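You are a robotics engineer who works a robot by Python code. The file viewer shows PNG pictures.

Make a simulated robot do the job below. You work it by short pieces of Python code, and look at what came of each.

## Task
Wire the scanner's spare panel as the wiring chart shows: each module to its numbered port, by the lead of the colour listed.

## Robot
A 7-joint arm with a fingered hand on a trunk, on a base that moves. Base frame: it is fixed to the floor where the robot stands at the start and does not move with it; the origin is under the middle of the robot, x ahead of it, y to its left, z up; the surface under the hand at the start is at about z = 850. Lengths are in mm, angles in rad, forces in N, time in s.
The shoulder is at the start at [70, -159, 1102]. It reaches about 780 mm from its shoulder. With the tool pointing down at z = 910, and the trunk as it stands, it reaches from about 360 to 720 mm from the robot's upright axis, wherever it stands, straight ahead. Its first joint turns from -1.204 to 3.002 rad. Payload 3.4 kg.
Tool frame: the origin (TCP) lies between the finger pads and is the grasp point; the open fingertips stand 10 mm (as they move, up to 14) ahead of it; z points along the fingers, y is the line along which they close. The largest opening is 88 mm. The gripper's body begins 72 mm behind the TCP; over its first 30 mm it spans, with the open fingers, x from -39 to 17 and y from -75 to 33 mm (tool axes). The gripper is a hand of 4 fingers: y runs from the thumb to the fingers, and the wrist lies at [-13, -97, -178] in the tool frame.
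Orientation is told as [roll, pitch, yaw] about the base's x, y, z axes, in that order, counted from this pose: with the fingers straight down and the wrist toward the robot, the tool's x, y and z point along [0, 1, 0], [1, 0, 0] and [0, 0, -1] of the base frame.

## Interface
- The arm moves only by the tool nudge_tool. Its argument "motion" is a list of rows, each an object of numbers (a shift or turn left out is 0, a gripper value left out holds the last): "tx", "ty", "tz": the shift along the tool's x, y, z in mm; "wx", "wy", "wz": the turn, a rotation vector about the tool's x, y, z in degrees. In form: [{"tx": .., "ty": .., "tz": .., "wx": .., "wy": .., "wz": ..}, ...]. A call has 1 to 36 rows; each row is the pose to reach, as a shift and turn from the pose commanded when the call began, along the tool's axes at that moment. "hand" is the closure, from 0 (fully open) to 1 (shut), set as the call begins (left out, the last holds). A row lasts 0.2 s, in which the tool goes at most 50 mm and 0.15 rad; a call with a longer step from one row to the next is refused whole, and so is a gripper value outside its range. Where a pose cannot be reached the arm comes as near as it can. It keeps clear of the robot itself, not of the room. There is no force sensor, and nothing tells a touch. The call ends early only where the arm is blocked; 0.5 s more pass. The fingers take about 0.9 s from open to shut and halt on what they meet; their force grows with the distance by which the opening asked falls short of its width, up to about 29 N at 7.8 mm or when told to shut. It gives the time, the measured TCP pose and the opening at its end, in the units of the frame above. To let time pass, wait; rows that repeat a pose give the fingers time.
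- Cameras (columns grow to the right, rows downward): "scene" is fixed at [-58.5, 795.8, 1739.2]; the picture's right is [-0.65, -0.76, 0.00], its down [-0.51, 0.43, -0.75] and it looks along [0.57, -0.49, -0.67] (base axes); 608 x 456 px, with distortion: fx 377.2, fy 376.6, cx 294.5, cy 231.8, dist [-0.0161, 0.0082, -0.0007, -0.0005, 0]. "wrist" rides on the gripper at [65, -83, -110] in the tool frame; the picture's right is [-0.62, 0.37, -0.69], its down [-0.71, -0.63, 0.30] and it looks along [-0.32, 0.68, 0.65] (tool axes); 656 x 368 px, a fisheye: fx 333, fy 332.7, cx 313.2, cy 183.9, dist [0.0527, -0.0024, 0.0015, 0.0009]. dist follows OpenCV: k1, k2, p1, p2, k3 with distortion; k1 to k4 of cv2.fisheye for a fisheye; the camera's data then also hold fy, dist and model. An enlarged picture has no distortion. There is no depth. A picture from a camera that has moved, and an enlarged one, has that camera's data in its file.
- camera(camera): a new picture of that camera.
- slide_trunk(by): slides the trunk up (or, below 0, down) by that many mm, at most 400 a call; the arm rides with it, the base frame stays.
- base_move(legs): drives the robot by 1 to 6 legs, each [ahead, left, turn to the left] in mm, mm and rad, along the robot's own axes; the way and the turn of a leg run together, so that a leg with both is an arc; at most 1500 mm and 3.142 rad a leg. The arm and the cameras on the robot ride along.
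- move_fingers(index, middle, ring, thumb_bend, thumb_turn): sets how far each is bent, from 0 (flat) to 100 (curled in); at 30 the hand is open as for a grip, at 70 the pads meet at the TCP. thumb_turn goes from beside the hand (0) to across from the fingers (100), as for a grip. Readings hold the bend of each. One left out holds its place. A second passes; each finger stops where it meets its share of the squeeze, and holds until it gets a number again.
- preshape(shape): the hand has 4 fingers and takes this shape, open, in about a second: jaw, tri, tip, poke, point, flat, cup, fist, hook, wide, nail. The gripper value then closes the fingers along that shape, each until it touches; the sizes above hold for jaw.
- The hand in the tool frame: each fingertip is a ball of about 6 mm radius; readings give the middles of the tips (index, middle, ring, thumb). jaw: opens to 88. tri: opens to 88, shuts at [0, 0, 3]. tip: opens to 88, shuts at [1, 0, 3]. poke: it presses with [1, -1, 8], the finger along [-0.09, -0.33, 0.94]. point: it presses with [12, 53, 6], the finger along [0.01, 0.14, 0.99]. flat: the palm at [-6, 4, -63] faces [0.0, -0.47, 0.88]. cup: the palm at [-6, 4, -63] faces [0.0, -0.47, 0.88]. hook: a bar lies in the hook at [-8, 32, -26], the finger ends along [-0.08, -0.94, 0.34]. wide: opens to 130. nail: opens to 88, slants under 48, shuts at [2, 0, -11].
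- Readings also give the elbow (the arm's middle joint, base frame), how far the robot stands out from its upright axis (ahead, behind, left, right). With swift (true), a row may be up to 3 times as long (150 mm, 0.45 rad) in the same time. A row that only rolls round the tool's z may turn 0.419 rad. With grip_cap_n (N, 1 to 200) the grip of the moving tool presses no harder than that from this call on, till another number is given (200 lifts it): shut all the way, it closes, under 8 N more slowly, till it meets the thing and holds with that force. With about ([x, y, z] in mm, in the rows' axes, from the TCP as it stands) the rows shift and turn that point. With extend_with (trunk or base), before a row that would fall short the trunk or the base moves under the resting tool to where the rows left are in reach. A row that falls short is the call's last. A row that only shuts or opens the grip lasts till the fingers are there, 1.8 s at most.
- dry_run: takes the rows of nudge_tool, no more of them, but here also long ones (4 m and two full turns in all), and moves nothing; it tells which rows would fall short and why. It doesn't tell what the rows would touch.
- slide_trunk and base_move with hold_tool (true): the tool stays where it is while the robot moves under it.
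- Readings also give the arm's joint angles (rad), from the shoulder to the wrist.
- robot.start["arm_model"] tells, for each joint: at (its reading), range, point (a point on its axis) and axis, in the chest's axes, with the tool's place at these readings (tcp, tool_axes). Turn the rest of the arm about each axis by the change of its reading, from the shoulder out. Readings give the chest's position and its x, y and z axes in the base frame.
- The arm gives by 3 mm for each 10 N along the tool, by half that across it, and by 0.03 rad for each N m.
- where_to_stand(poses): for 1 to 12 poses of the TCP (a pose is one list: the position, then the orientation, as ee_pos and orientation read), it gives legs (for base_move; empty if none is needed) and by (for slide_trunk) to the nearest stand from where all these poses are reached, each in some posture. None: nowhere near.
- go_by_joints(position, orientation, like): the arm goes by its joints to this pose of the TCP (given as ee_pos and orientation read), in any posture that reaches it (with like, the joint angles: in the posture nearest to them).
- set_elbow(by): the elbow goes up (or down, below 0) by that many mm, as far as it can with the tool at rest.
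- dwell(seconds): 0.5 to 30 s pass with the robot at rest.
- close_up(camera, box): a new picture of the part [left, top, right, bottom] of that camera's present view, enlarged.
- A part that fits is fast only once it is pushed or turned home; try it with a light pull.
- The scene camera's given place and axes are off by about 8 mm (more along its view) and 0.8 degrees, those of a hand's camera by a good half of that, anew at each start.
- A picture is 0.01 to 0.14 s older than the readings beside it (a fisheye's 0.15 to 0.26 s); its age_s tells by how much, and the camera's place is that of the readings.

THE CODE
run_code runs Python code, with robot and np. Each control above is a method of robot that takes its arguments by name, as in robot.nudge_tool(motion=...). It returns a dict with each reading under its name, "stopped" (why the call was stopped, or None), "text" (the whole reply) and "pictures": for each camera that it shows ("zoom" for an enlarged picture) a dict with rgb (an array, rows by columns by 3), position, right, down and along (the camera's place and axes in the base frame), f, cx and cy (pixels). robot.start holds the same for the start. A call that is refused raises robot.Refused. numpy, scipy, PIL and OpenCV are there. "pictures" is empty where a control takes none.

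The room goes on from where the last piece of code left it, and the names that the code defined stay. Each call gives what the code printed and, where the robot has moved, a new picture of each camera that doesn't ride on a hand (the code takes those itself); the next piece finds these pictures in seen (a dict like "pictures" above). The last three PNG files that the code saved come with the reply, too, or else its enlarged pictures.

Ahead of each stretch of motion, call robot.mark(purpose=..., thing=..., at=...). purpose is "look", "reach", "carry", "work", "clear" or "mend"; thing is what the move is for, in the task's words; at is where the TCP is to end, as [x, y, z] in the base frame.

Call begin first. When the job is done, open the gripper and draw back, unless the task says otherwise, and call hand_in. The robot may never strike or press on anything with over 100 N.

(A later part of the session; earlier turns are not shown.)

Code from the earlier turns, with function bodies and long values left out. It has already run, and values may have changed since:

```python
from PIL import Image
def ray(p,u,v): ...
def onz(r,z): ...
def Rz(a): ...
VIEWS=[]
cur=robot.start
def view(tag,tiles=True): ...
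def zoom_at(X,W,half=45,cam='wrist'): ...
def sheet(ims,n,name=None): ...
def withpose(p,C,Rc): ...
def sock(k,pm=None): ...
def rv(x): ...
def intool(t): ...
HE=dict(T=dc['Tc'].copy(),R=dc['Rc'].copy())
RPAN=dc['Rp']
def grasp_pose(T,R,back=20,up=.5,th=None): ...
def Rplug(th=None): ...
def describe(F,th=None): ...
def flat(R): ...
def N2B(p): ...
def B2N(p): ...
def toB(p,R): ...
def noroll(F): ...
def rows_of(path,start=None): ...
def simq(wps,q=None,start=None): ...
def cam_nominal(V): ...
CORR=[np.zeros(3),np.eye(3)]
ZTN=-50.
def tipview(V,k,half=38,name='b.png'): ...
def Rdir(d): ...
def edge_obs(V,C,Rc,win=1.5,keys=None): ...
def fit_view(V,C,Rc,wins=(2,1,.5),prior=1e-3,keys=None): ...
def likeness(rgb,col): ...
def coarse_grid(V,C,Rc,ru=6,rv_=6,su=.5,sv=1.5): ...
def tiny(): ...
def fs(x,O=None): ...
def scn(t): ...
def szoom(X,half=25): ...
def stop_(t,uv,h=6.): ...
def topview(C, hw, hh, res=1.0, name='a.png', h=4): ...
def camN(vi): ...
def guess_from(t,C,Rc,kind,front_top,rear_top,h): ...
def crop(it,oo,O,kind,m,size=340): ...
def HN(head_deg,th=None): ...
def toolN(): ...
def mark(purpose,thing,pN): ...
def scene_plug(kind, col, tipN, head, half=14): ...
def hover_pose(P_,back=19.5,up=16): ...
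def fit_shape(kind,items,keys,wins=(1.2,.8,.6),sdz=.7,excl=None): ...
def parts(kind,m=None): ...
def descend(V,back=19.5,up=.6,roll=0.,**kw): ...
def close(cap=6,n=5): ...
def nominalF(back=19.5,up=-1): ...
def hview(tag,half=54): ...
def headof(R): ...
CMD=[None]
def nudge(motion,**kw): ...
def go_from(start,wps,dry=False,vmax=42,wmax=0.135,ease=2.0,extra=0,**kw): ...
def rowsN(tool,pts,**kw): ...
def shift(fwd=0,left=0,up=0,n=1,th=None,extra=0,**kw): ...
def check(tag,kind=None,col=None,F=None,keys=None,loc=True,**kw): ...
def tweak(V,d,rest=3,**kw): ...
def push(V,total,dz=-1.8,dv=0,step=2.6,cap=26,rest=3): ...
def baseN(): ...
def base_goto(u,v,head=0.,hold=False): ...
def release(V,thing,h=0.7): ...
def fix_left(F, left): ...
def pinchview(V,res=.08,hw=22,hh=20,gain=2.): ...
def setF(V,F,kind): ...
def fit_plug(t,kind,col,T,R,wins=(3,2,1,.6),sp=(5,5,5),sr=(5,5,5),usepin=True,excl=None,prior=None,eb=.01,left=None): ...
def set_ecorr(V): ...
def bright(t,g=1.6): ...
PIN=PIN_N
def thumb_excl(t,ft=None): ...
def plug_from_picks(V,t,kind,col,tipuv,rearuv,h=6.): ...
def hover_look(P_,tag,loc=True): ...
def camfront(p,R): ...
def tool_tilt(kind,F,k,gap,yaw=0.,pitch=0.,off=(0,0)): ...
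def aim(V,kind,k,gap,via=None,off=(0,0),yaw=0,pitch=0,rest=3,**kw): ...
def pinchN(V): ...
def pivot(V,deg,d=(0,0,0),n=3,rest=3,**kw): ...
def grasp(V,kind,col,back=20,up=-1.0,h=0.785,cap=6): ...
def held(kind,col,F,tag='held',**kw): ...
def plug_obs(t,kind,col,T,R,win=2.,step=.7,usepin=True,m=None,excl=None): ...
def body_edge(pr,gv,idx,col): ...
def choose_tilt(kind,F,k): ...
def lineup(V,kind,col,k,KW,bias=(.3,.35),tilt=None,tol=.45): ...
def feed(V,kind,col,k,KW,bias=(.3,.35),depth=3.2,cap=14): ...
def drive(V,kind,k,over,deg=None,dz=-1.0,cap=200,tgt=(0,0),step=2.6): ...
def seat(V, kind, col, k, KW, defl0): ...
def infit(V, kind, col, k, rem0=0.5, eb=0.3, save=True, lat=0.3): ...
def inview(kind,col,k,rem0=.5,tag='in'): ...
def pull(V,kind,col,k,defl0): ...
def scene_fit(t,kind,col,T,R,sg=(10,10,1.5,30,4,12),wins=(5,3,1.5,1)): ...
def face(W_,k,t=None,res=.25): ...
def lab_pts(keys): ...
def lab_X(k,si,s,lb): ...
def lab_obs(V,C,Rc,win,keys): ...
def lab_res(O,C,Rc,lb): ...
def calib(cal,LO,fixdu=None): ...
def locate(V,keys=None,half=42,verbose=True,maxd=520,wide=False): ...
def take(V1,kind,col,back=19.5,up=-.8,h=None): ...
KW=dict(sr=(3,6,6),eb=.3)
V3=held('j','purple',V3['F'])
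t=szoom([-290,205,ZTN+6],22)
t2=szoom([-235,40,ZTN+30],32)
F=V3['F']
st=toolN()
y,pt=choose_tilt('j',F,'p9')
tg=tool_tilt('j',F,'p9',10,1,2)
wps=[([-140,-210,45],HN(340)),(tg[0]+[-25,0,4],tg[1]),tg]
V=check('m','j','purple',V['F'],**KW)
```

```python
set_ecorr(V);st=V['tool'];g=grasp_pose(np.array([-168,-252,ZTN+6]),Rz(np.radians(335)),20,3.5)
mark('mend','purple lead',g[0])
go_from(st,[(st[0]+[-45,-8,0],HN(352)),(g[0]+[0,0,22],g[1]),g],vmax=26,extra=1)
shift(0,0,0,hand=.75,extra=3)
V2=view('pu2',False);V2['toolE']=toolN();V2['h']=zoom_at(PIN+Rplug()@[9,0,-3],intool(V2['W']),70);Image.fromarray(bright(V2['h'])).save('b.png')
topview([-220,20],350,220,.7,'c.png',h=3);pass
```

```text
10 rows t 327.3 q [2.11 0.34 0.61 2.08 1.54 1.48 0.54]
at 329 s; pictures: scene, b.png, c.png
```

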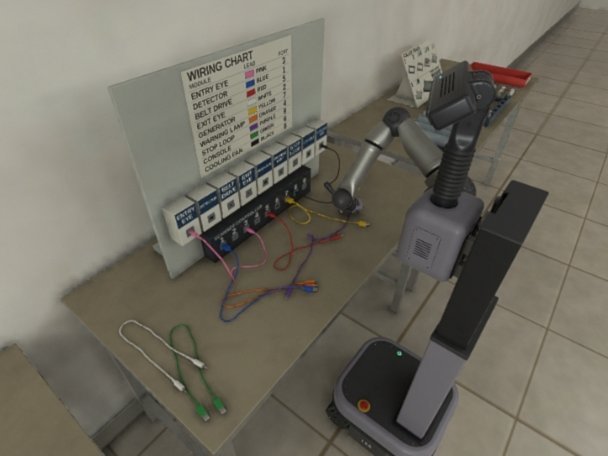

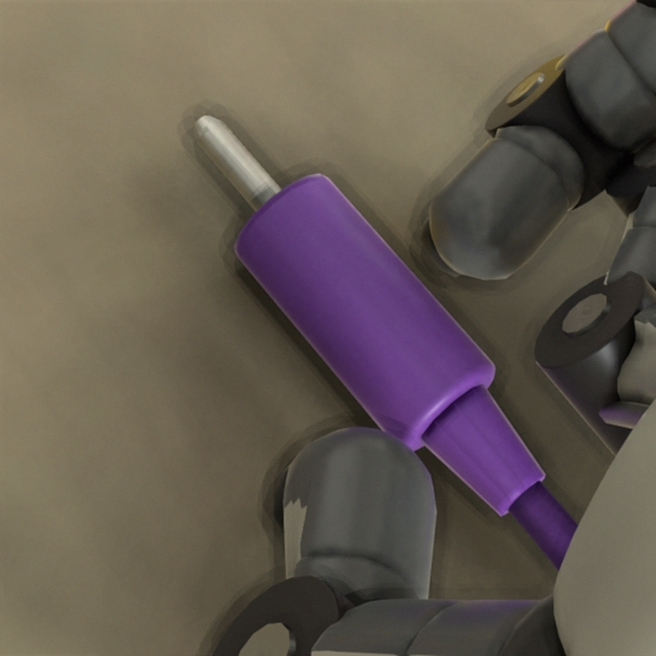

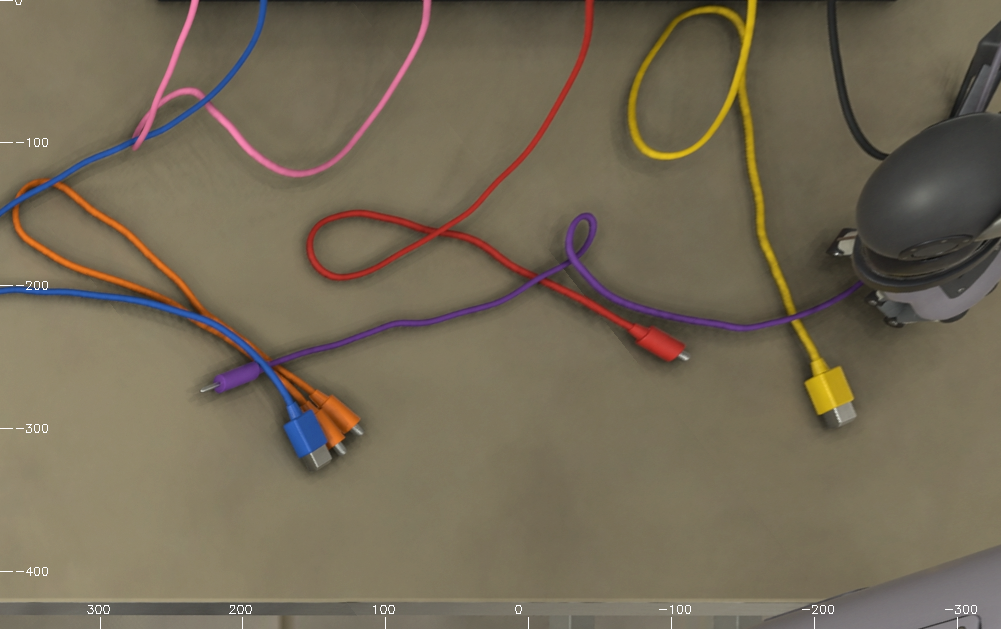

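```python
_be=body_edge
def body_edge(pr,gv,idx,col):
    if col=='purple':
        s=pr[:,2]-pr[:,1];g=-(gv[:,2]-gv[:,1]);ok=(s[idx-12]>6)&(s[idx-12]-s[idx+13]>8)&(s[idx+13]<.5*s[idx-12])
        return np.maximum(g,0),ok
    return _be(pr,gv,idx,col)
F=fit_plug(V2['h'],'j','purple',PIN+Rplug()@[19,-9,-3.5],Rplug()@Rz(np.radians(-25)),wins=(6,4,3,2,1,.6),sp=(6,6,1),sr=(1,2,15),excl=thumb_excl(V2['h']),eb=.3);describe(F);Image.fromarray(F['im']).save('a.png');V2['F']=F
p,R=V2['toolE'];print(p+R@F['T'],headof(R),cur['fingertips'])
for W_ in (VIEWS[-4],VIEWS[-3],VIEWS[-2]):
    F_=fit_plug(W_['h'],'j','purple',W_['F']['T'],W_['F']['R'],excl=thumb_excl(W_['h']),sr=(3,6,6),eb=.3);describe(F_)
Image.fromarray(F_['im']).save('b.png')
```

```text
front from pinch (fwd,left,up) [18.43 -7.72 -3.91] axis at pinch [ 0.99 -2.94] yaw -25.3 pitch(up) -2.7 roll -0.0 n 165 rms 0.29 sd [0.14 0.21 0.34]
[-173.98 -259.82  -43.94] -24.83839512565115 [[2.3, 17.0, -9.9], [-7.5, -2.4, -39.9], [-20.7, -6.6, -45.7], [0.6, -17.5, -11.3]]
front from pinch (fwd,left,up) [19.49  2.56  0.47] axis at pinch [ 1.84 -2.25] yaw 2.1 pitch(up) 7.9 roll -0.0 n 167 rms 0.16 sd [0.02 0.2  0.29]
front from pinch (fwd,left,up) [19.83  1.1  -0.18] axis at pinch [ 2.46 -3.27] yaw -3.9 pitch(up) 8.8 roll 0.7 n 164 rms 0.45 sd [0.03 0.2  0.3 ]
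front from pinch (fwd,left,up) [19.63  1.43 -2.57] axis at pinch [ 2.03 -4.92] yaw -1.7 pitch(up) 6.8 roll 0.4 n 165 rms 0.28 sd [0.04 0.2  0.3 ]
at 329 s; pictures: a.png, b.png
```

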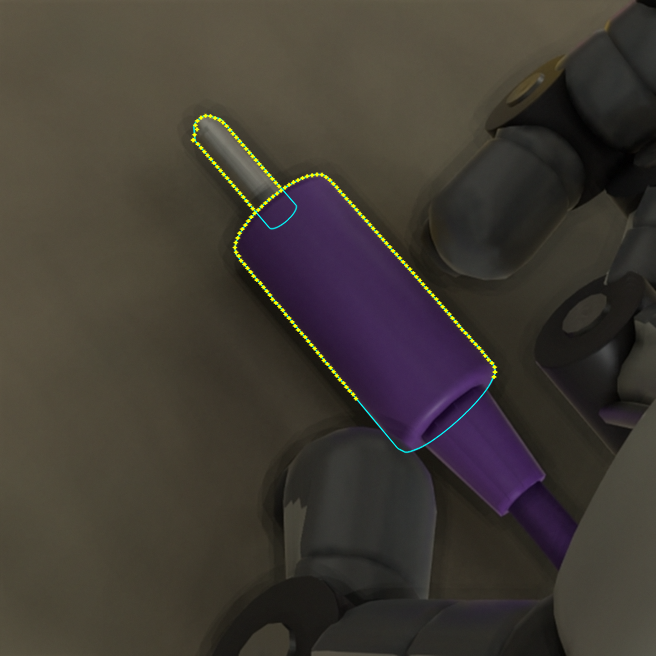

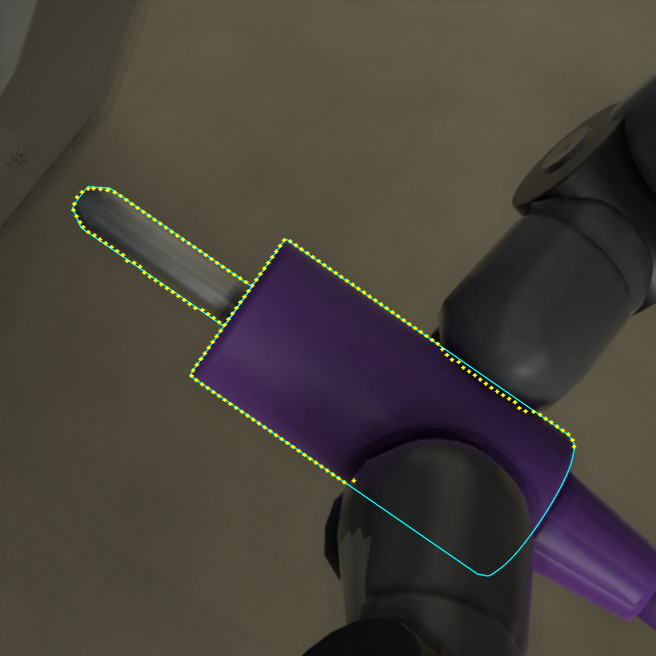

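```python
p,R=V2['toolE'];Tk=p+R@F['T'];Tk[2]=-43.6;Rk=flat(R@F['R']);g=grasp_pose(Tk,Rk,19.5,-1.3)
mark('reach','purple lead',g[0])
go_from((p,R),[(g[0]+[0,0,5.5],g[1]),g],vmax=5,wmax=.13,ease=.6,extra=1);close(6,4)
V2=check('grip','j','purple',nominalF(19.5,0),loc=False,wins=(4,3,2,1,.6),sr=(2,6,6),eb=.3);print('gap',cur['finger_gap'],cur['fingertips'][0],cur['fingertips'][3],'read-cmd',toolN()[0]-CMD[0][0])
```

```text
7 rows t 330.6 q [2.01 0.31 0.67 1.82 1.83 1.58 0.67]
front from pinch (fwd,left,up) [20.07  2.14 -0.29] axis at pinch [ 1.53 -0.23] yaw 1.8 pitch(up) -0.2 roll 0.0 n 156 rms 0.44 sd [0.04 0.19 0.29]
gap 8.6 [4.0, 7.5, -10.5] [3.3, -12.0, -12.2] read-cmd [-3.96  0.59  2.99]
at 332 s; pictures: scene, a.png
```

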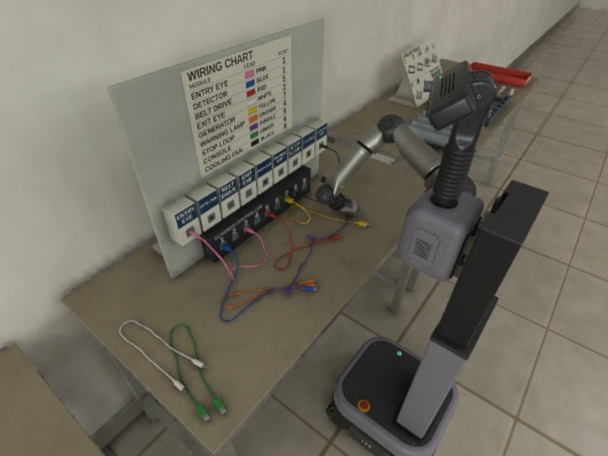

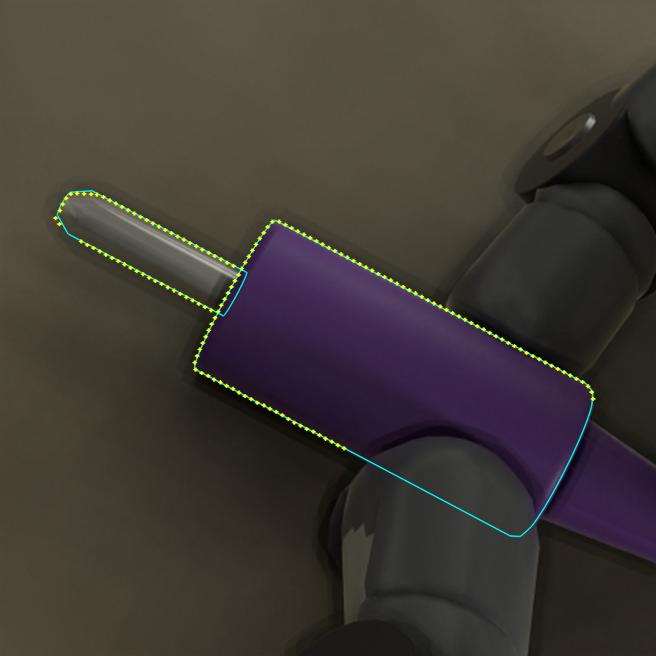

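```python
def predF(F,pitch=7.5,drop=1.1):
    # a plug tips nose-up in the pinch once its cable hangs from it
    Rn=Rplug();c=PIN+Rn@[0,1.9,(Rn.T@(F['T']-PIN))[2]-drop];Rp=Rn@Rz(np.radians(.5))@rv([0,-np.radians(pitch),0]);fw=(F['T']-PIN)@F['R'][:,0]
    return dict(T=c+Rp[:,0]*(fw+.3),R=Rp)
F=predF(V2['F']);st=toolN();CMD[0]=st;print(choose_tilt('j',F,'p9'));tg=tool_tilt('j',F,'p9',7,2,3.5)
wps=[(st[0]+[0,0,22],st[1]),([-110,-222,5],HN(345)),(tg[0]+[-18,0,1],tg[1]),tg]
mark('carry','purple lead',tg[0]);go_from(st,wps,extra=3,wmax=.135,vmax=30,grip_cap_n=9)
V=check('m','j','purple',F,**KW);tipview(V,'p9');print(set(V['O']['k']),np.sqrt(np.diag(V['cov'])))
```

```text
(1.7999999999999998, 3)
14 rows t 335.3 q [ 2.09  0.31  0.66  1.68  1.39  1.3  -0.18]
panel n 39 rms 0.17 POOR tool [ -37.04 -217.83  -14.42] true-cmd [ 0.99  1.18 -2.64] [-0.34 -0.11  0.06] ee-true [0.72 2.06 1.5 ]
front from pinch (fwd,left,up) [20.35  2.21 -1.56] axis at pinch [ 2.11 -1.82] yaw 0.3 pitch(up) 0.7 roll 0.0 n 153 rms 0.22 sd [0.06 0.26 0.4 ]
 -> p9 tip [-6.12  1.34 -7.06] front [-19.89   0.9   -6.3 ] yaw,pitch [ 1.84 -3.16] roll -0.3 gap 5.9
{np.str_('p9'), np.str_('p8')} [0.11 0.2  0.28 0.43 0.11 0.11]
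at 335 s; pictures: scene, a.png, b.png
```

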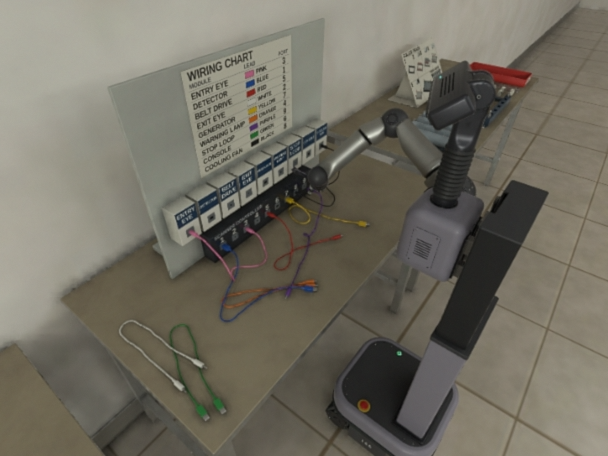

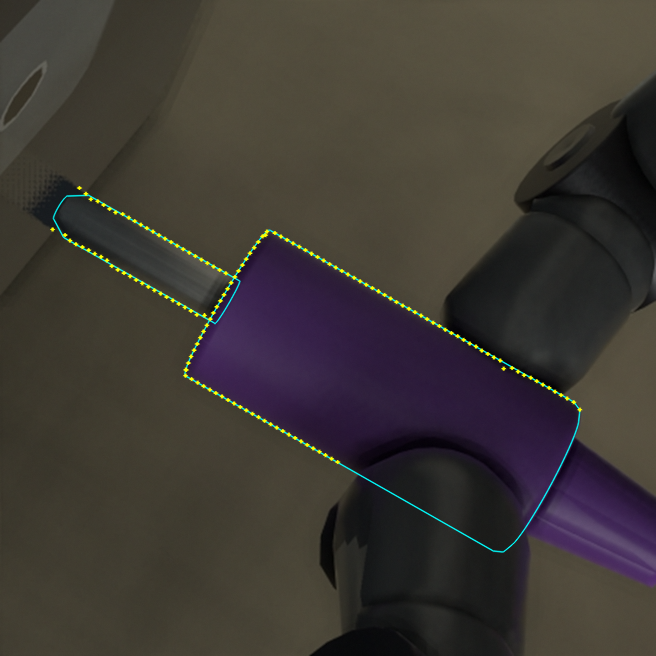

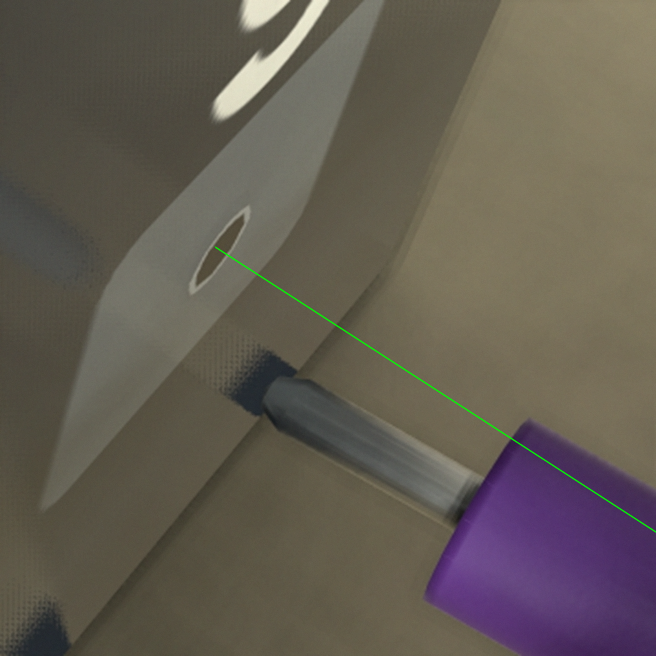

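```python
_locate2=locate
def locate(V,keys=None,half=42,verbose=True,maxd=520,wide=False):
    _locate2(V,keys,half,verbose,maxd,wide)
    if not V['ok'] and V.get('O') is not None and V['n']>=28 and V['rms']<.5 and np.sqrt(np.diag(V['cov']))[:3].max()<.7:
        V['ok']=True;Cb,Rb=cam_nominal(V);CORR[:]=[V['C']-B2N(Cb),V['Rc']@(RPAN.T@Rb).T]
    return V['tool']
print(choose_tilt('j',V['F'],'p9'))
mark('work','purple lead',sock('p9')+[-15,0,-9.5])
aim(V,'j','p9',2.6,via=5.2,off=(-.1,.3),yaw=1,pitch=0,vmax=4.5)
V=check('m','j','purple',V['F'],**KW);defl0=V['tool'][0]-CMD[0][0];tipview(V,'p9');pass
```

```text
(0.0, 0)
6 rows t 336.7 q [ 2.1   0.32  0.66  1.7   1.36  1.29 -0.12]
panel n 40 rms 0.27  tool [ -32.6  -218.7    -9.04] true-cmd [ 1.49  1.28 -2.89] [ 0.03 -0.16  0.43] ee-true [1.6  2.54 1.32]
front from pinch (fwd,left,up) [20.21  2.14 -1.61] axis at pinch [ 2.06 -1.71] yaw 0.2 pitch(up) 0.3 roll 0.0 n 160 rms 0.22 sd [0.03 0.18 0.27]
 -> p9 tip [-2.25  0.01 -0.07] front [-16.04  -0.3    0.02] yaw,pitch [ 1.3  -0.39] roll 0.4 gap 5.9
at 337 s; pictures: scene, a.png, b.png
```

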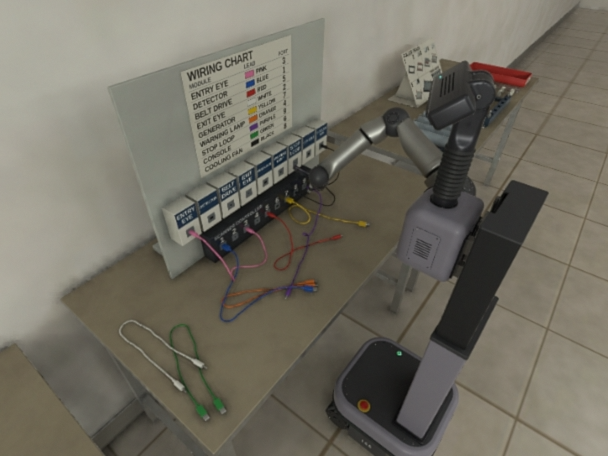

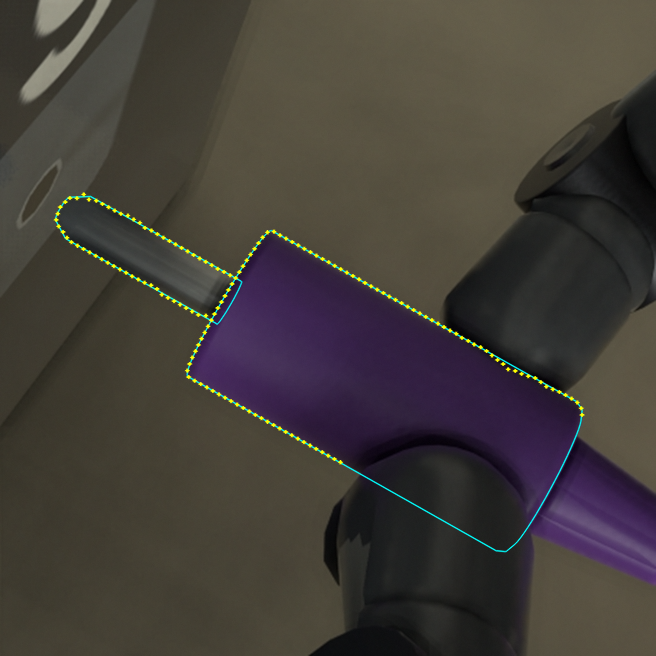

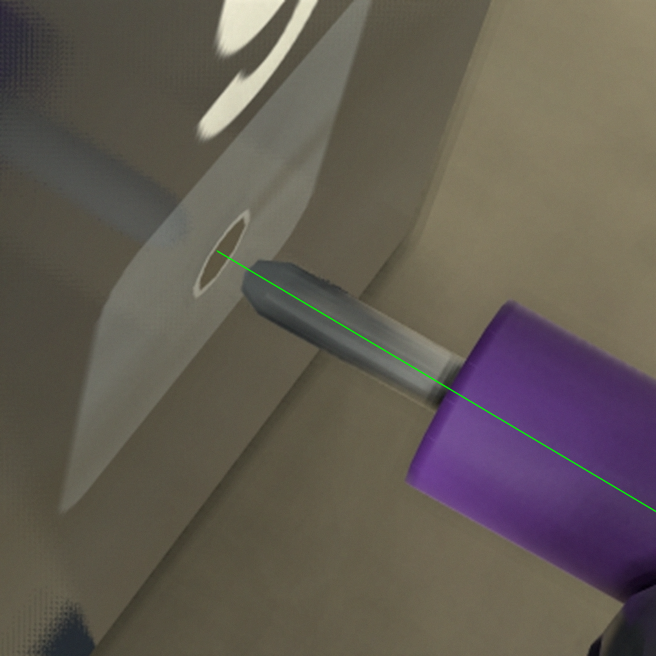

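```python
def finish(V,kind,col,k,KW,defl0,over=8.5,deg=None,tgt=(.2,0)):
    e=V['tip']-sock(k);c=pinchN(V)-sock(k)
    if not(e[0]>1.9 and np.hypot(e[1],e[2])<1.6 and V['F']['n']>60): print('NOT SURE IT IS IN');return V,False
    if deg is None and k[0]=='m': deg=max(0,(V['C'][0]-(V['front']-sock(k))[0]+3+12)/1.9)
    Fg=drive(V,kind,k,over,deg=deg,tgt=tgt);V=inview(kind,col,k,1.0);print('defl',V['tool'][0]-CMD[0][0]-defl0,cur['finger_gap'],'camfront %.1f'%camfront(*V['tool']));return V,True
V=feed(V,'j','purple','p9',KW,bias=(-.1,-.1),depth=4.6,cap=12)
V,ok=finish(V,'j','purple','p9',KW,defl0);tipview(V,'p9');pass
```

```text
panel n 43 rms 0.13  tool [ -25.95 -218.27   -8.51] true-cmd [ 1.29  1.87 -2.11] [ 0.08 -0.18  0.34] ee-true [1.03 2.51 0.99]
front from pinch (fwd,left,up) [19.16  1.64 -2.  ] axis at pinch [ 1.88 -1.29] yaw -0.7 pitch(up) -2.1 roll 0.0 n 129 rms 0.20 sd [0.05 0.26 0.38]
 -> p9 tip [ 3.33 -0.35 -0.5 ] front [-10.46  -0.42   0.17] yaw,pitch [ 0.29 -2.79] roll 0.4 gap 6.7
pinch [-29.63  -0.52   1.11] camfront -9.2
pivot 4.3 push 19.0
panel n 33 rms 0.15  tool [ -13.24 -217.91   -9.57] true-cmd [-5.67  1.62 -1.3 ] [ 0.   -0.2   0.18] ee-true [0.78 2.98 1.65]
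in in-socket fit: front [-0.18 -0.32 -0.19] yaw,pitch [ 1.26 -0.06] n 95 rms 0.24 eb -0.43 fwd 17.5
defl [-7.16  0.34  1.59] 3.9 camfront -6.1
at 342 s; pictures: scene, a.png, b.png
```

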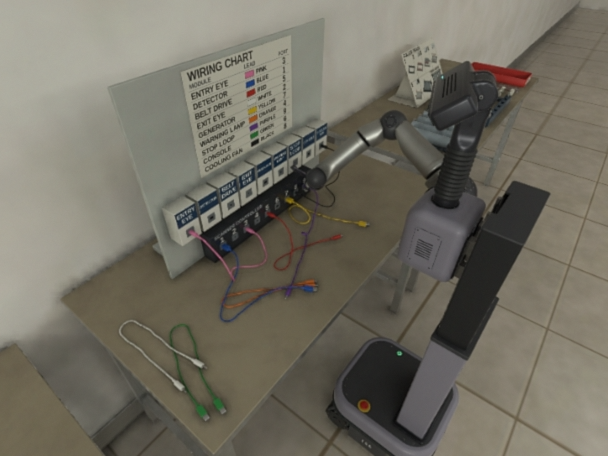

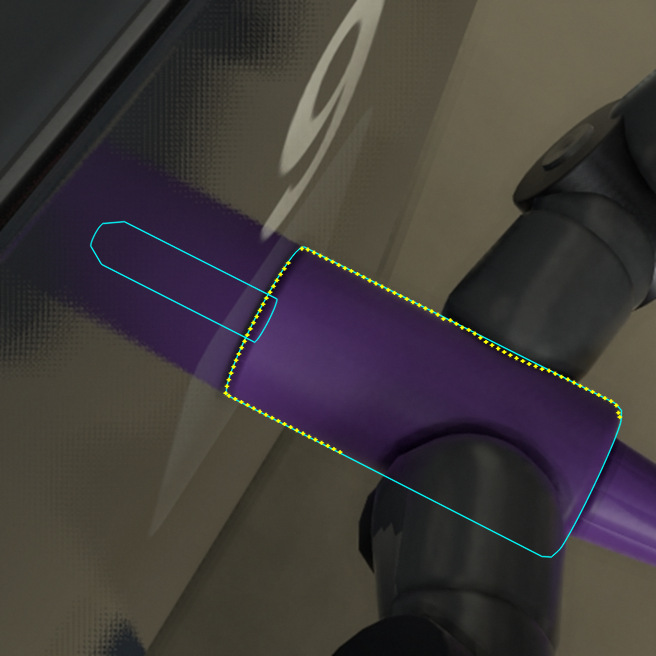

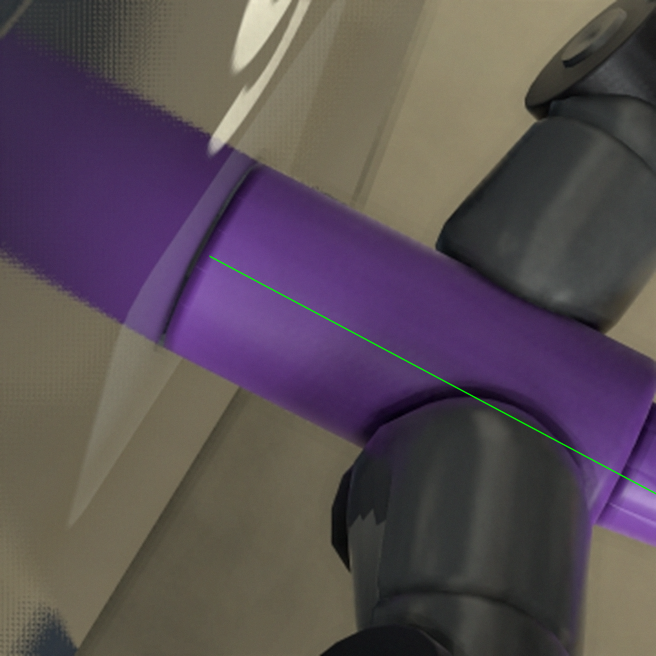

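```python
V=pull(V,'j','purple','p9',defl0);Vp9b=V
topview([-240,200],230,160,.4,'b.png',h=5)
t=szoom([-270,170,ZTN+6],22);Image.fromarray(bright(t,1.5)).resize((1216,908),Image.LANCZOS).save('c.png')
```

```text
panel n 33 rms 0.16  tool [ -15.72 -218.47   -9.69] true-cmd [ 1.    0.69 -3.04] [ 0.28 -0.16  0.29] ee-true [1.17 2.11 1.57]
pull in-socket fit: front [-0.04 -0.17 -0.16] yaw,pitch [ 1.11 -0.09] n 93 rms 0.21 eb -0.35 fwd 20.1
after pull: gap 0.04 defl [-0.49 -0.6  -0.15]
at 344 s; pictures: scene, a.png, b.png, c.png
```

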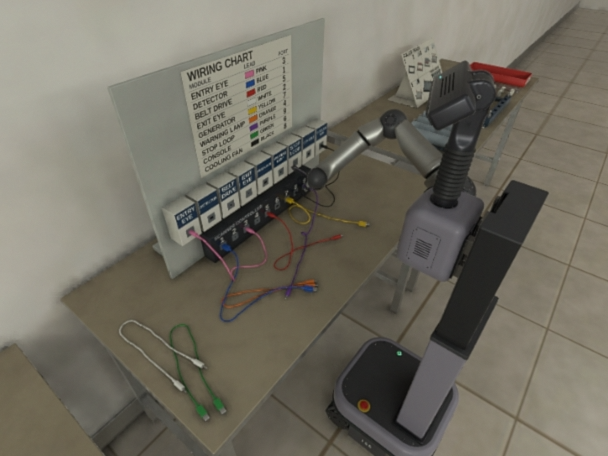

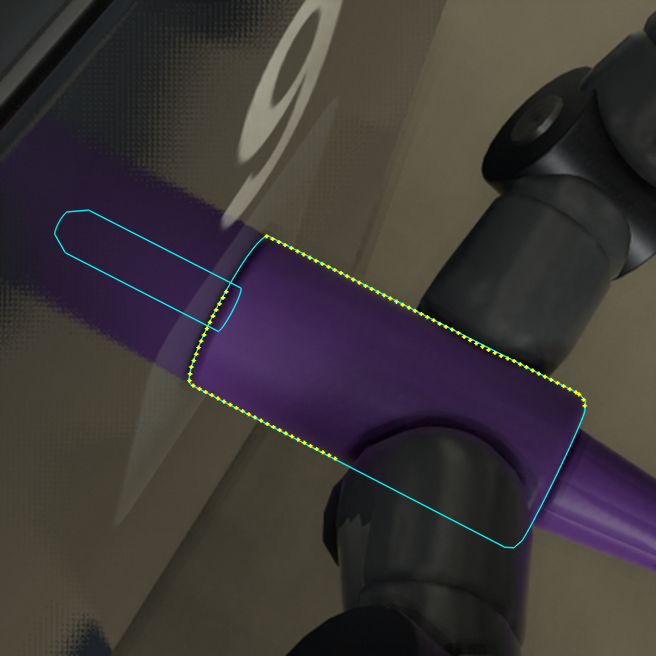

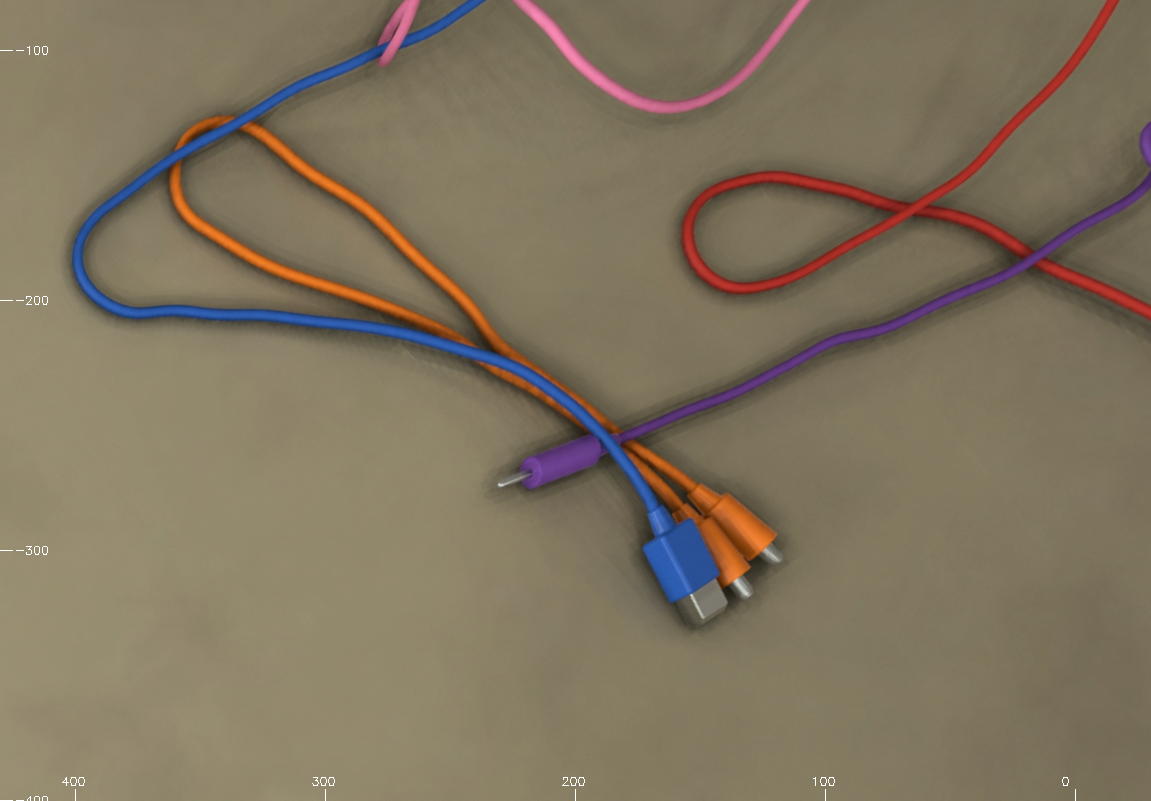

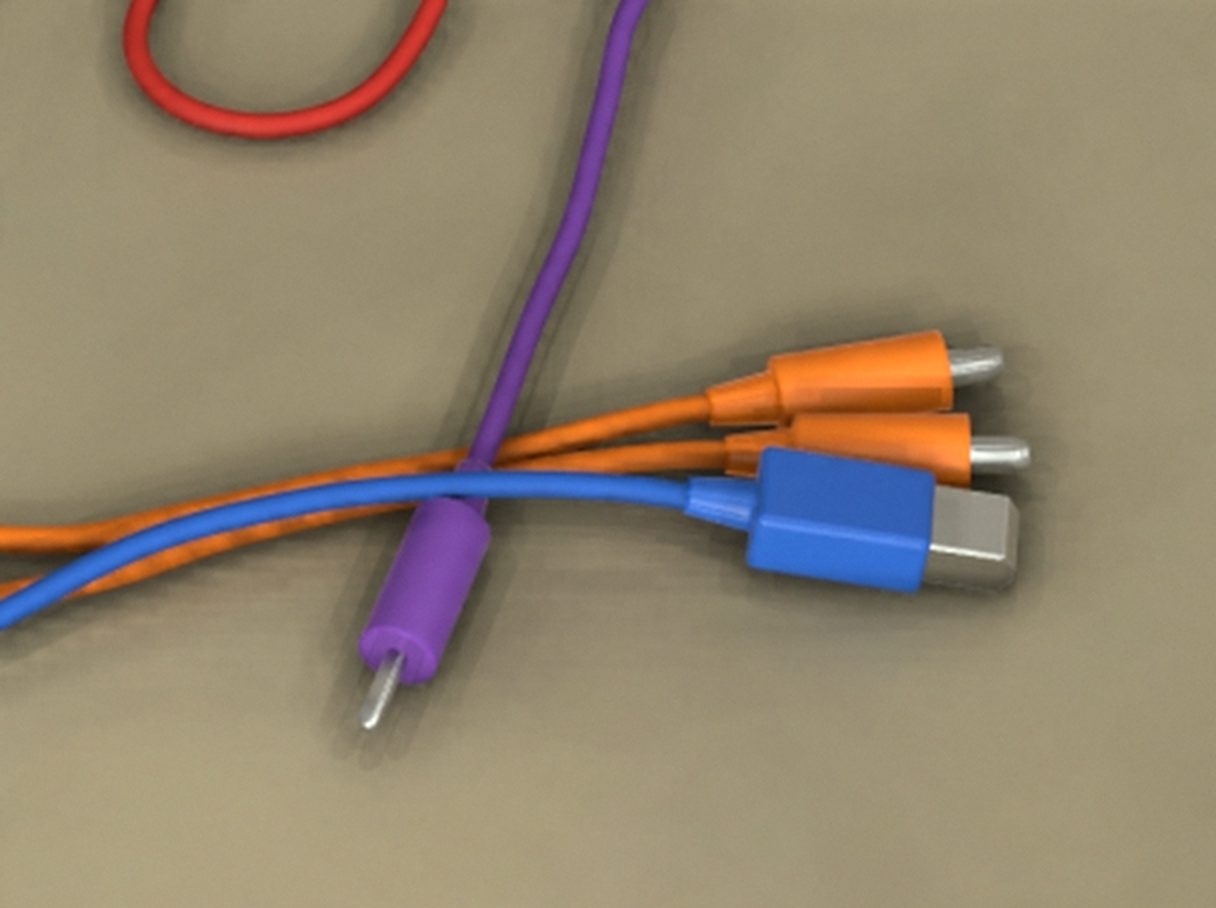

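```python
def simN(wps,start,base=None,q=None):
    # joint path for waypoints in the panel frame, with the base shifted to 'base' (u,v)
    d=np.zeros(3) if base is None else np.r_[baseN()[0]-np.array(base),0]
    return simq([toB(np.array(p,float)+d,R) for p,R in wps],q=q,start=toB(start[0]+d,start[1]))
def pinch_pose(X,head,th=None):
    R=HN(head,th);return np.array(X,float)-R@PIN,R
set_ecorr(Vp9b);st=Vp9b['tool'];B=(-610,50)
w1=[(st[0]+[-10,0,20],st[1]),([-110,-170,60],HN(5,26)),([-215,0,45],HN(20,17))]
q1=simN(w1,st);print(q1[::4],q1[-1])
s2=(np.array([-220,111,45.]),w1[-1][1])
w2=[pinch_pose([-273,175,ZTN+35],28,12),pinch_pose([-273,175,ZTN+12],28,12),pinch_pose([-300,215,ZTN+40],18,12),pinch_pose([-322,255,ZTN+7],8,12),pinch_pose([-300,230,ZTN+50],50,20),pinch_pose([-262,198,ZTN+25],110),pinch_pose([-262,198,ZTN+6],110),pinch_pose([-240,100,70],70),pinch_pose([-150,-120,130],10),pinch_pose([-20,-160,132],0)]
q2=simN(w2,s2,B,q1[-1][:7]);print(q2[::2]);tiny()
```

```text
[[ 2.1   0.32  0.65  1.69  1.29  1.28 -0.06  0.  ]
 [ 2.32  0.35  0.83  2.04  1.51  1.47 -0.08  0.  ]
 [ 2.26  0.05  1.1   2.03  1.7   1.57 -0.02  0.  ]] [ 2.21 -0.04  1.15  1.95  1.73  1.6  -0.03  0.  ]
[[  2.2   -0.07   1.17   1.95   1.73   1.61  -0.01   0.  ]
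 [  2.09  -0.27   1.19   1.86   1.72   1.61   0.03   0.  ]
 [  1.94  -0.38   1.2    1.71   1.71   1.69   0.1    4.03]
 [  1.52  -0.38   1.32   1.37   1.53   1.99   0.28 109.2 ]
 [  1.57  -0.38   1.35   1.58   1.37   1.99   0.12  60.89]
 [  1.79  -0.38   1.32   1.82   1.35   1.82  -0.01   1.  ]
 [  1.94  -0.26   1.27   2.03   1.23   1.6   -0.13   0.  ]
 [  1.97  -0.09   1.18   2.19   1.     1.38  -0.29   0.  ]
 [  1.95   0.1    1.09   2.27   0.74   1.14  -0.49   0.  ]
 [  1.9    0.26   1.01   2.26   0.54   0.84  -0.71   0.  ]
 [  1.82   0.28   1.02   2.28   0.49   0.97  -0.66   0.  ]
 [  1.96   0.39   1.14   2.43   0.74   1.2   -0.55   0.  ]
 [  2.12   0.51   1.2    2.49   0.98   1.35  -0.45   8.74]
 [  2.24   0.64   1.17   2.49   1.14   1.46  -0.37  29.94]
 [  2.34   0.81   1.09   2.49   1.23   1.57  -0.36  15.66]
 [  2.38   0.86   1.     2.38   1.27   1.65  -0.33   0.  ]
 [  2.34   0.75   0.93   2.07   1.3    1.63  -0.35   0.  ]
 [  2.24   0.6    0.89   1.69   1.32   1.53  -0.47   0.  ]]
at 344 s; pictures: a.png
```

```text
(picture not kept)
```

```python
w2=[pinch_pose([-273,175,ZTN+35],28,12),pinch_pose([-273,175,ZTN+12],28,12),pinch_pose([-300,215,ZTN+40],18,12),pinch_pose([-322,250,ZTN+7],8,12),pinch_pose([-300,230,ZTN+50],50,20),pinch_pose([-262,198,ZTN+25],110),pinch_pose([-262,198,ZTN+6],110),pinch_pose([-210,100,70],70),pinch_pose([-130,-120,130],10),pinch_pose([-15,-160,132],0,34)]
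for B in ((-660,100),(-680,130),(-660,150),(-680,170),(-650,190)):
    s2=(np.array([-215+B[0]+605,0+B[1]+61,45.]),w1[-1][1]);q2=simN(w2,s2,B,q1[-1][:7]);print(B,'min',q2.min(0),'max',q2.max(0),q2[-1])
tiny()
```

```text
(-660, 100) min [ 1.78 -0.38  0.88  1.41  0.45  0.56 -0.88  0.  ] max [ 2.29  0.95  1.19  2.34  1.74  1.77  0.18 16.91] [ 2.11  0.61  0.92  1.41  1.2   1.39 -0.6   0.  ]
(-680, 130) min [ 1.87 -0.33  0.82  1.27  0.46  0.47 -0.94  0.  ] max [2.29 1.02 1.13 2.3  1.74 1.67 0.15 0.  ] [ 2.06  0.62  0.94  1.27  1.18  1.33 -0.7   0.  ]
(-660, 150) min [ 1.91 -0.28  0.76  1.39  0.37  0.49 -0.88  0.  ] max [2.32 1.14 1.13 2.4  1.75 1.64 0.22 0.  ] [ 2.08  0.73  0.96  1.39  1.13  1.36 -0.7   0.  ]
(-680, 170) min [ 1.92 -0.22  0.72  1.24  0.4   0.42 -0.95  0.  ] max [2.34 1.15 1.13 2.37 1.71 1.61 0.19 0.  ] [ 2.04  0.7   0.96  1.24  1.15  1.3  -0.78  0.  ]
(-650, 190) min [ 1.95 -0.2   0.64  1.41  0.27  0.42 -0.98  0.  ] max [2.44 1.32 1.14 2.49 1.74 1.6  0.31 5.04] [ 2.08  0.84  0.99  1.41  1.07  1.34 -0.77  0.  ]
at 344 s; pictures: a.png
```

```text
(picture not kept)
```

```python
release(Vp9b,'purple lead',0.68)
go_from(st,[(st[0]+[-10,0,20],st[1]),([-100,-160,60],HN(5,26)),([-190,-35,45],HN(22,16))],wmax=.145,vmax=45)
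hv=pinch_pose([-273,175,ZTN+34],28,12);mark('mend','blue lead',hv[0]);base_goto(-670,140)
go_from(toolN(),[hv],extra=4,vmax=25,hand=.8)
V1=view('bunch',False);V1['toolE']=toolN();V1['h']=zoom_at(PIN+[0,0,22],intool(V1['W']),90);Image.fromarray(bright(V1['h'],1.5)).save('a.png')
Image.fromarray(np.asarray(V1['W']['rgb']).astype(np.uint8)).save('b.png');print(V1['toolE'][0]+V1['toolE'][1]@PIN,cur['finger_gap'])
```

```text
9 rows t 347.3 q [ 2.28  0.04  1.05  1.99  1.7   1.5  -0.15]
base (array([-666.61,  141.32]), np.float64(-0.006065678443380629)) tool [-259.43  167.86   47.31]
10 rows t 351.4 q [ 2.13 -0.05  0.96  1.99  1.58  1.41 -0.12]
[-270.7   175.35  -15.82] 17.1
at 351 s; pictures: scene, a.png, b.png
```

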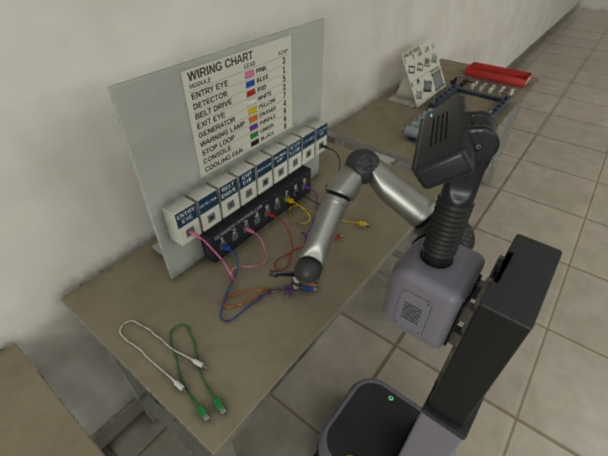

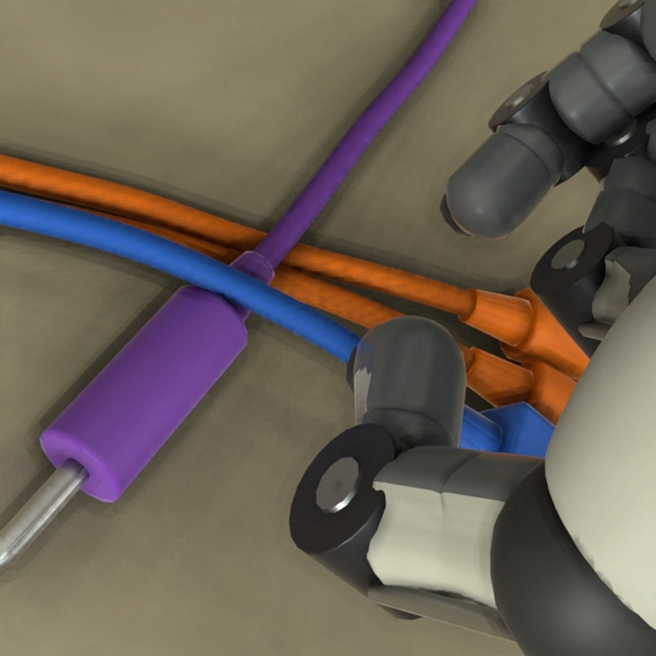

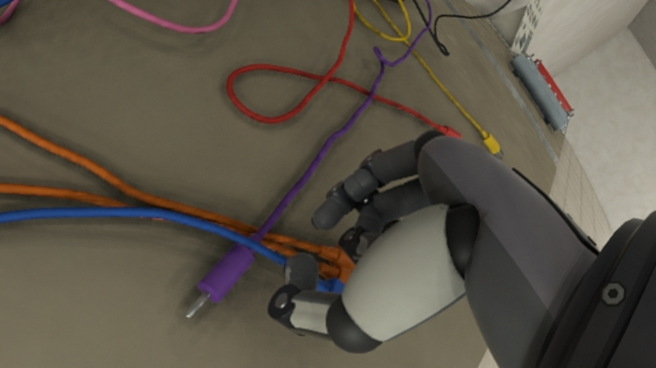

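```python
p,R=V1['toolE'];q=withpose(V1['h'],p+R@HE['T'],R@HE['R'])
Pq=plug_from_picks(V1,V1['h'],'j','purple',(5,557),(212,312),h=6.5)
Fq=fit_plug(V1['h'],'j','purple',R.T@(Pq['T']-p),R.T@Pq['R'],wins=(5,3,2,1,.6),sp=(6,6,3),sr=(1,5,8),usepin=False,eb=.2);TqN=p+R@Fq['T'];RqN=R@Fq['R'];print('purple',TqN,RqN[:,0],Fq['n'],Fq['rms'],'neck',TqN-RqN[:,0]*31)
for uv,h in(((233,283),13.3),((290,313),12.4),((340,340),11.3),((480,428),7.5),((330,295),4.5),((390,325),5.0),((470,362),6),((400,285),5),((468,302),6)): print(uv,onz(ray(q,*uv),ZTN+h))
Image.fromarray(Fq['im']).save('a.png')
```

```text
tip [-274.25  228.05  -43.5 ] head 112.36989459333216 len 38.54817428598754
purple [-269.38  216.71  -44.09] [-0.36  0.93 -0.02] 130 0.08119052000323464 neck [-258.29  187.76  -43.49]
(233, 283) [-257.91  191.5   -36.7 ]
(290, 313) [-264.75  185.31  -37.6 ]
(340, 340) [-271.12  179.49  -38.7 ]
(480, 428) [-292.36  162.26  -42.5 ]
(330, 295) [-264.63  173.01  -45.5 ]
(390, 325) [-272.73  166.28  -45.  ]
(470, 362) [-283.6   156.87  -44.  ]
(400, 285) [-268.16  161.11  -45.  ]
(468, 302) [-275.56  151.53  -44.  ]
at 351 s; pictures: a.png
```

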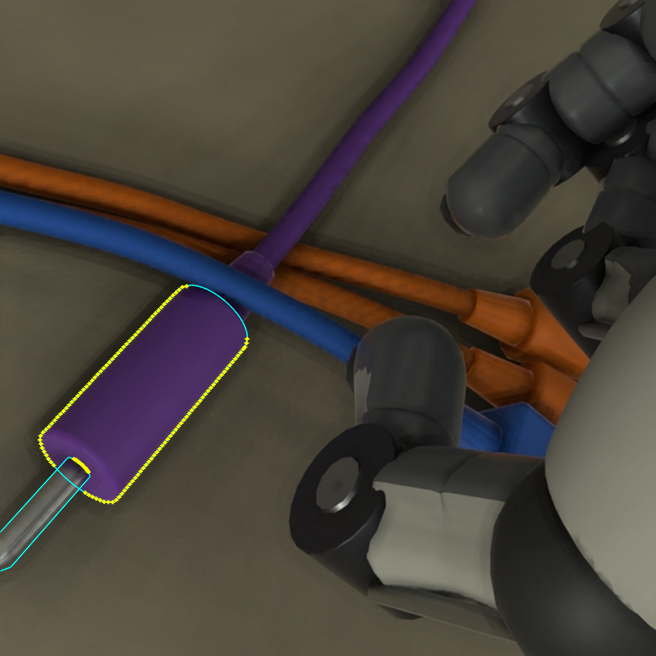

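```python
g=pinch_pose([-268.3,181.6,ZTN+11.8],39,12);st=V1['toolE'];mark('mend','blue lead',g[0])
go_from(st,[(g[0]+[0,0,10],g[1]),g],vmax=7,ease=.8,extra=3,hand=.85)
V2=view('bunch2',False);V2['toolE']=toolN();V2['h']=zoom_at(PIN+[0,0,2],intool(V2['W']),70);Image.fromarray(bright(V2['h'],1.5)).save('a.png')
p,R=V2['toolE'];print(p+R@PIN,cur['finger_gap'],cur['fingertips'])
```

```text
8 rows t 353.1 q [ 2.11 -0.06  0.9   2.04  1.42  1.31 -0.16]
[-268.92  180.06  -39.22] 12.5 [[1.4, 13.1, -10.4], [-6.8, -3.5, -39.8], [-20.8, -6.1, -46.9], [1.9, -12.7, -11.2]]
at 353 s; pictures: scene, a.png
```

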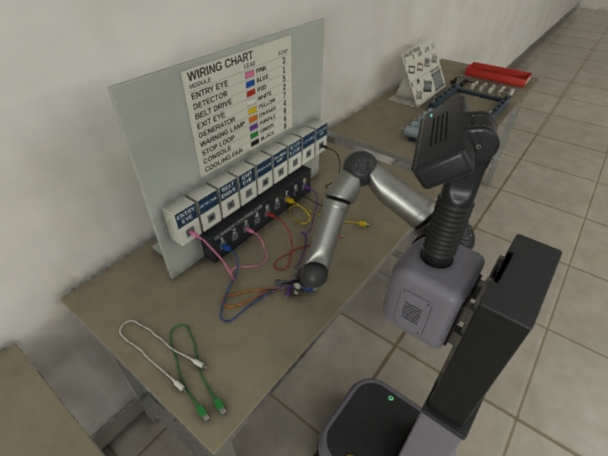

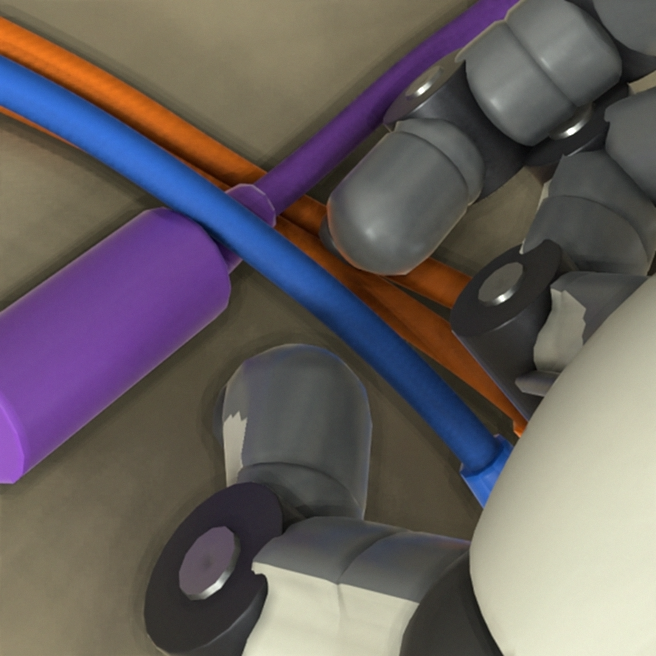

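```python
st=V2['toolE'];rowsN(st,[[0,0,.6]]*4,hand=1.0,grip_cap_n=5)
rowsN(st,[[0,0,5],[-1,1,12],[-2,3,20],[-2,3,20],[-2,3,20]])
V2=view('bunch3',False);V2['toolE']=toolN();V2['h']=zoom_at(PIN+[0,0,2],intool(V2['W']),90);Image.fromarray(bright(V2['h'],1.5)).save('a.png')
t=szoom([-280,180,ZTN+10],24);Image.fromarray(bright(t,1.5)).save('b.png');print(cur['finger_gap'],cur['fingertips'])
```

```text
0.2 [[2.7, 5.2, -9.8], [-7.4, -1.7, -48.3], [-21.0, -5.2, -53.8], [1.9, -7.8, -10.7]]
at 357 s; pictures: scene, a.png, b.png
```

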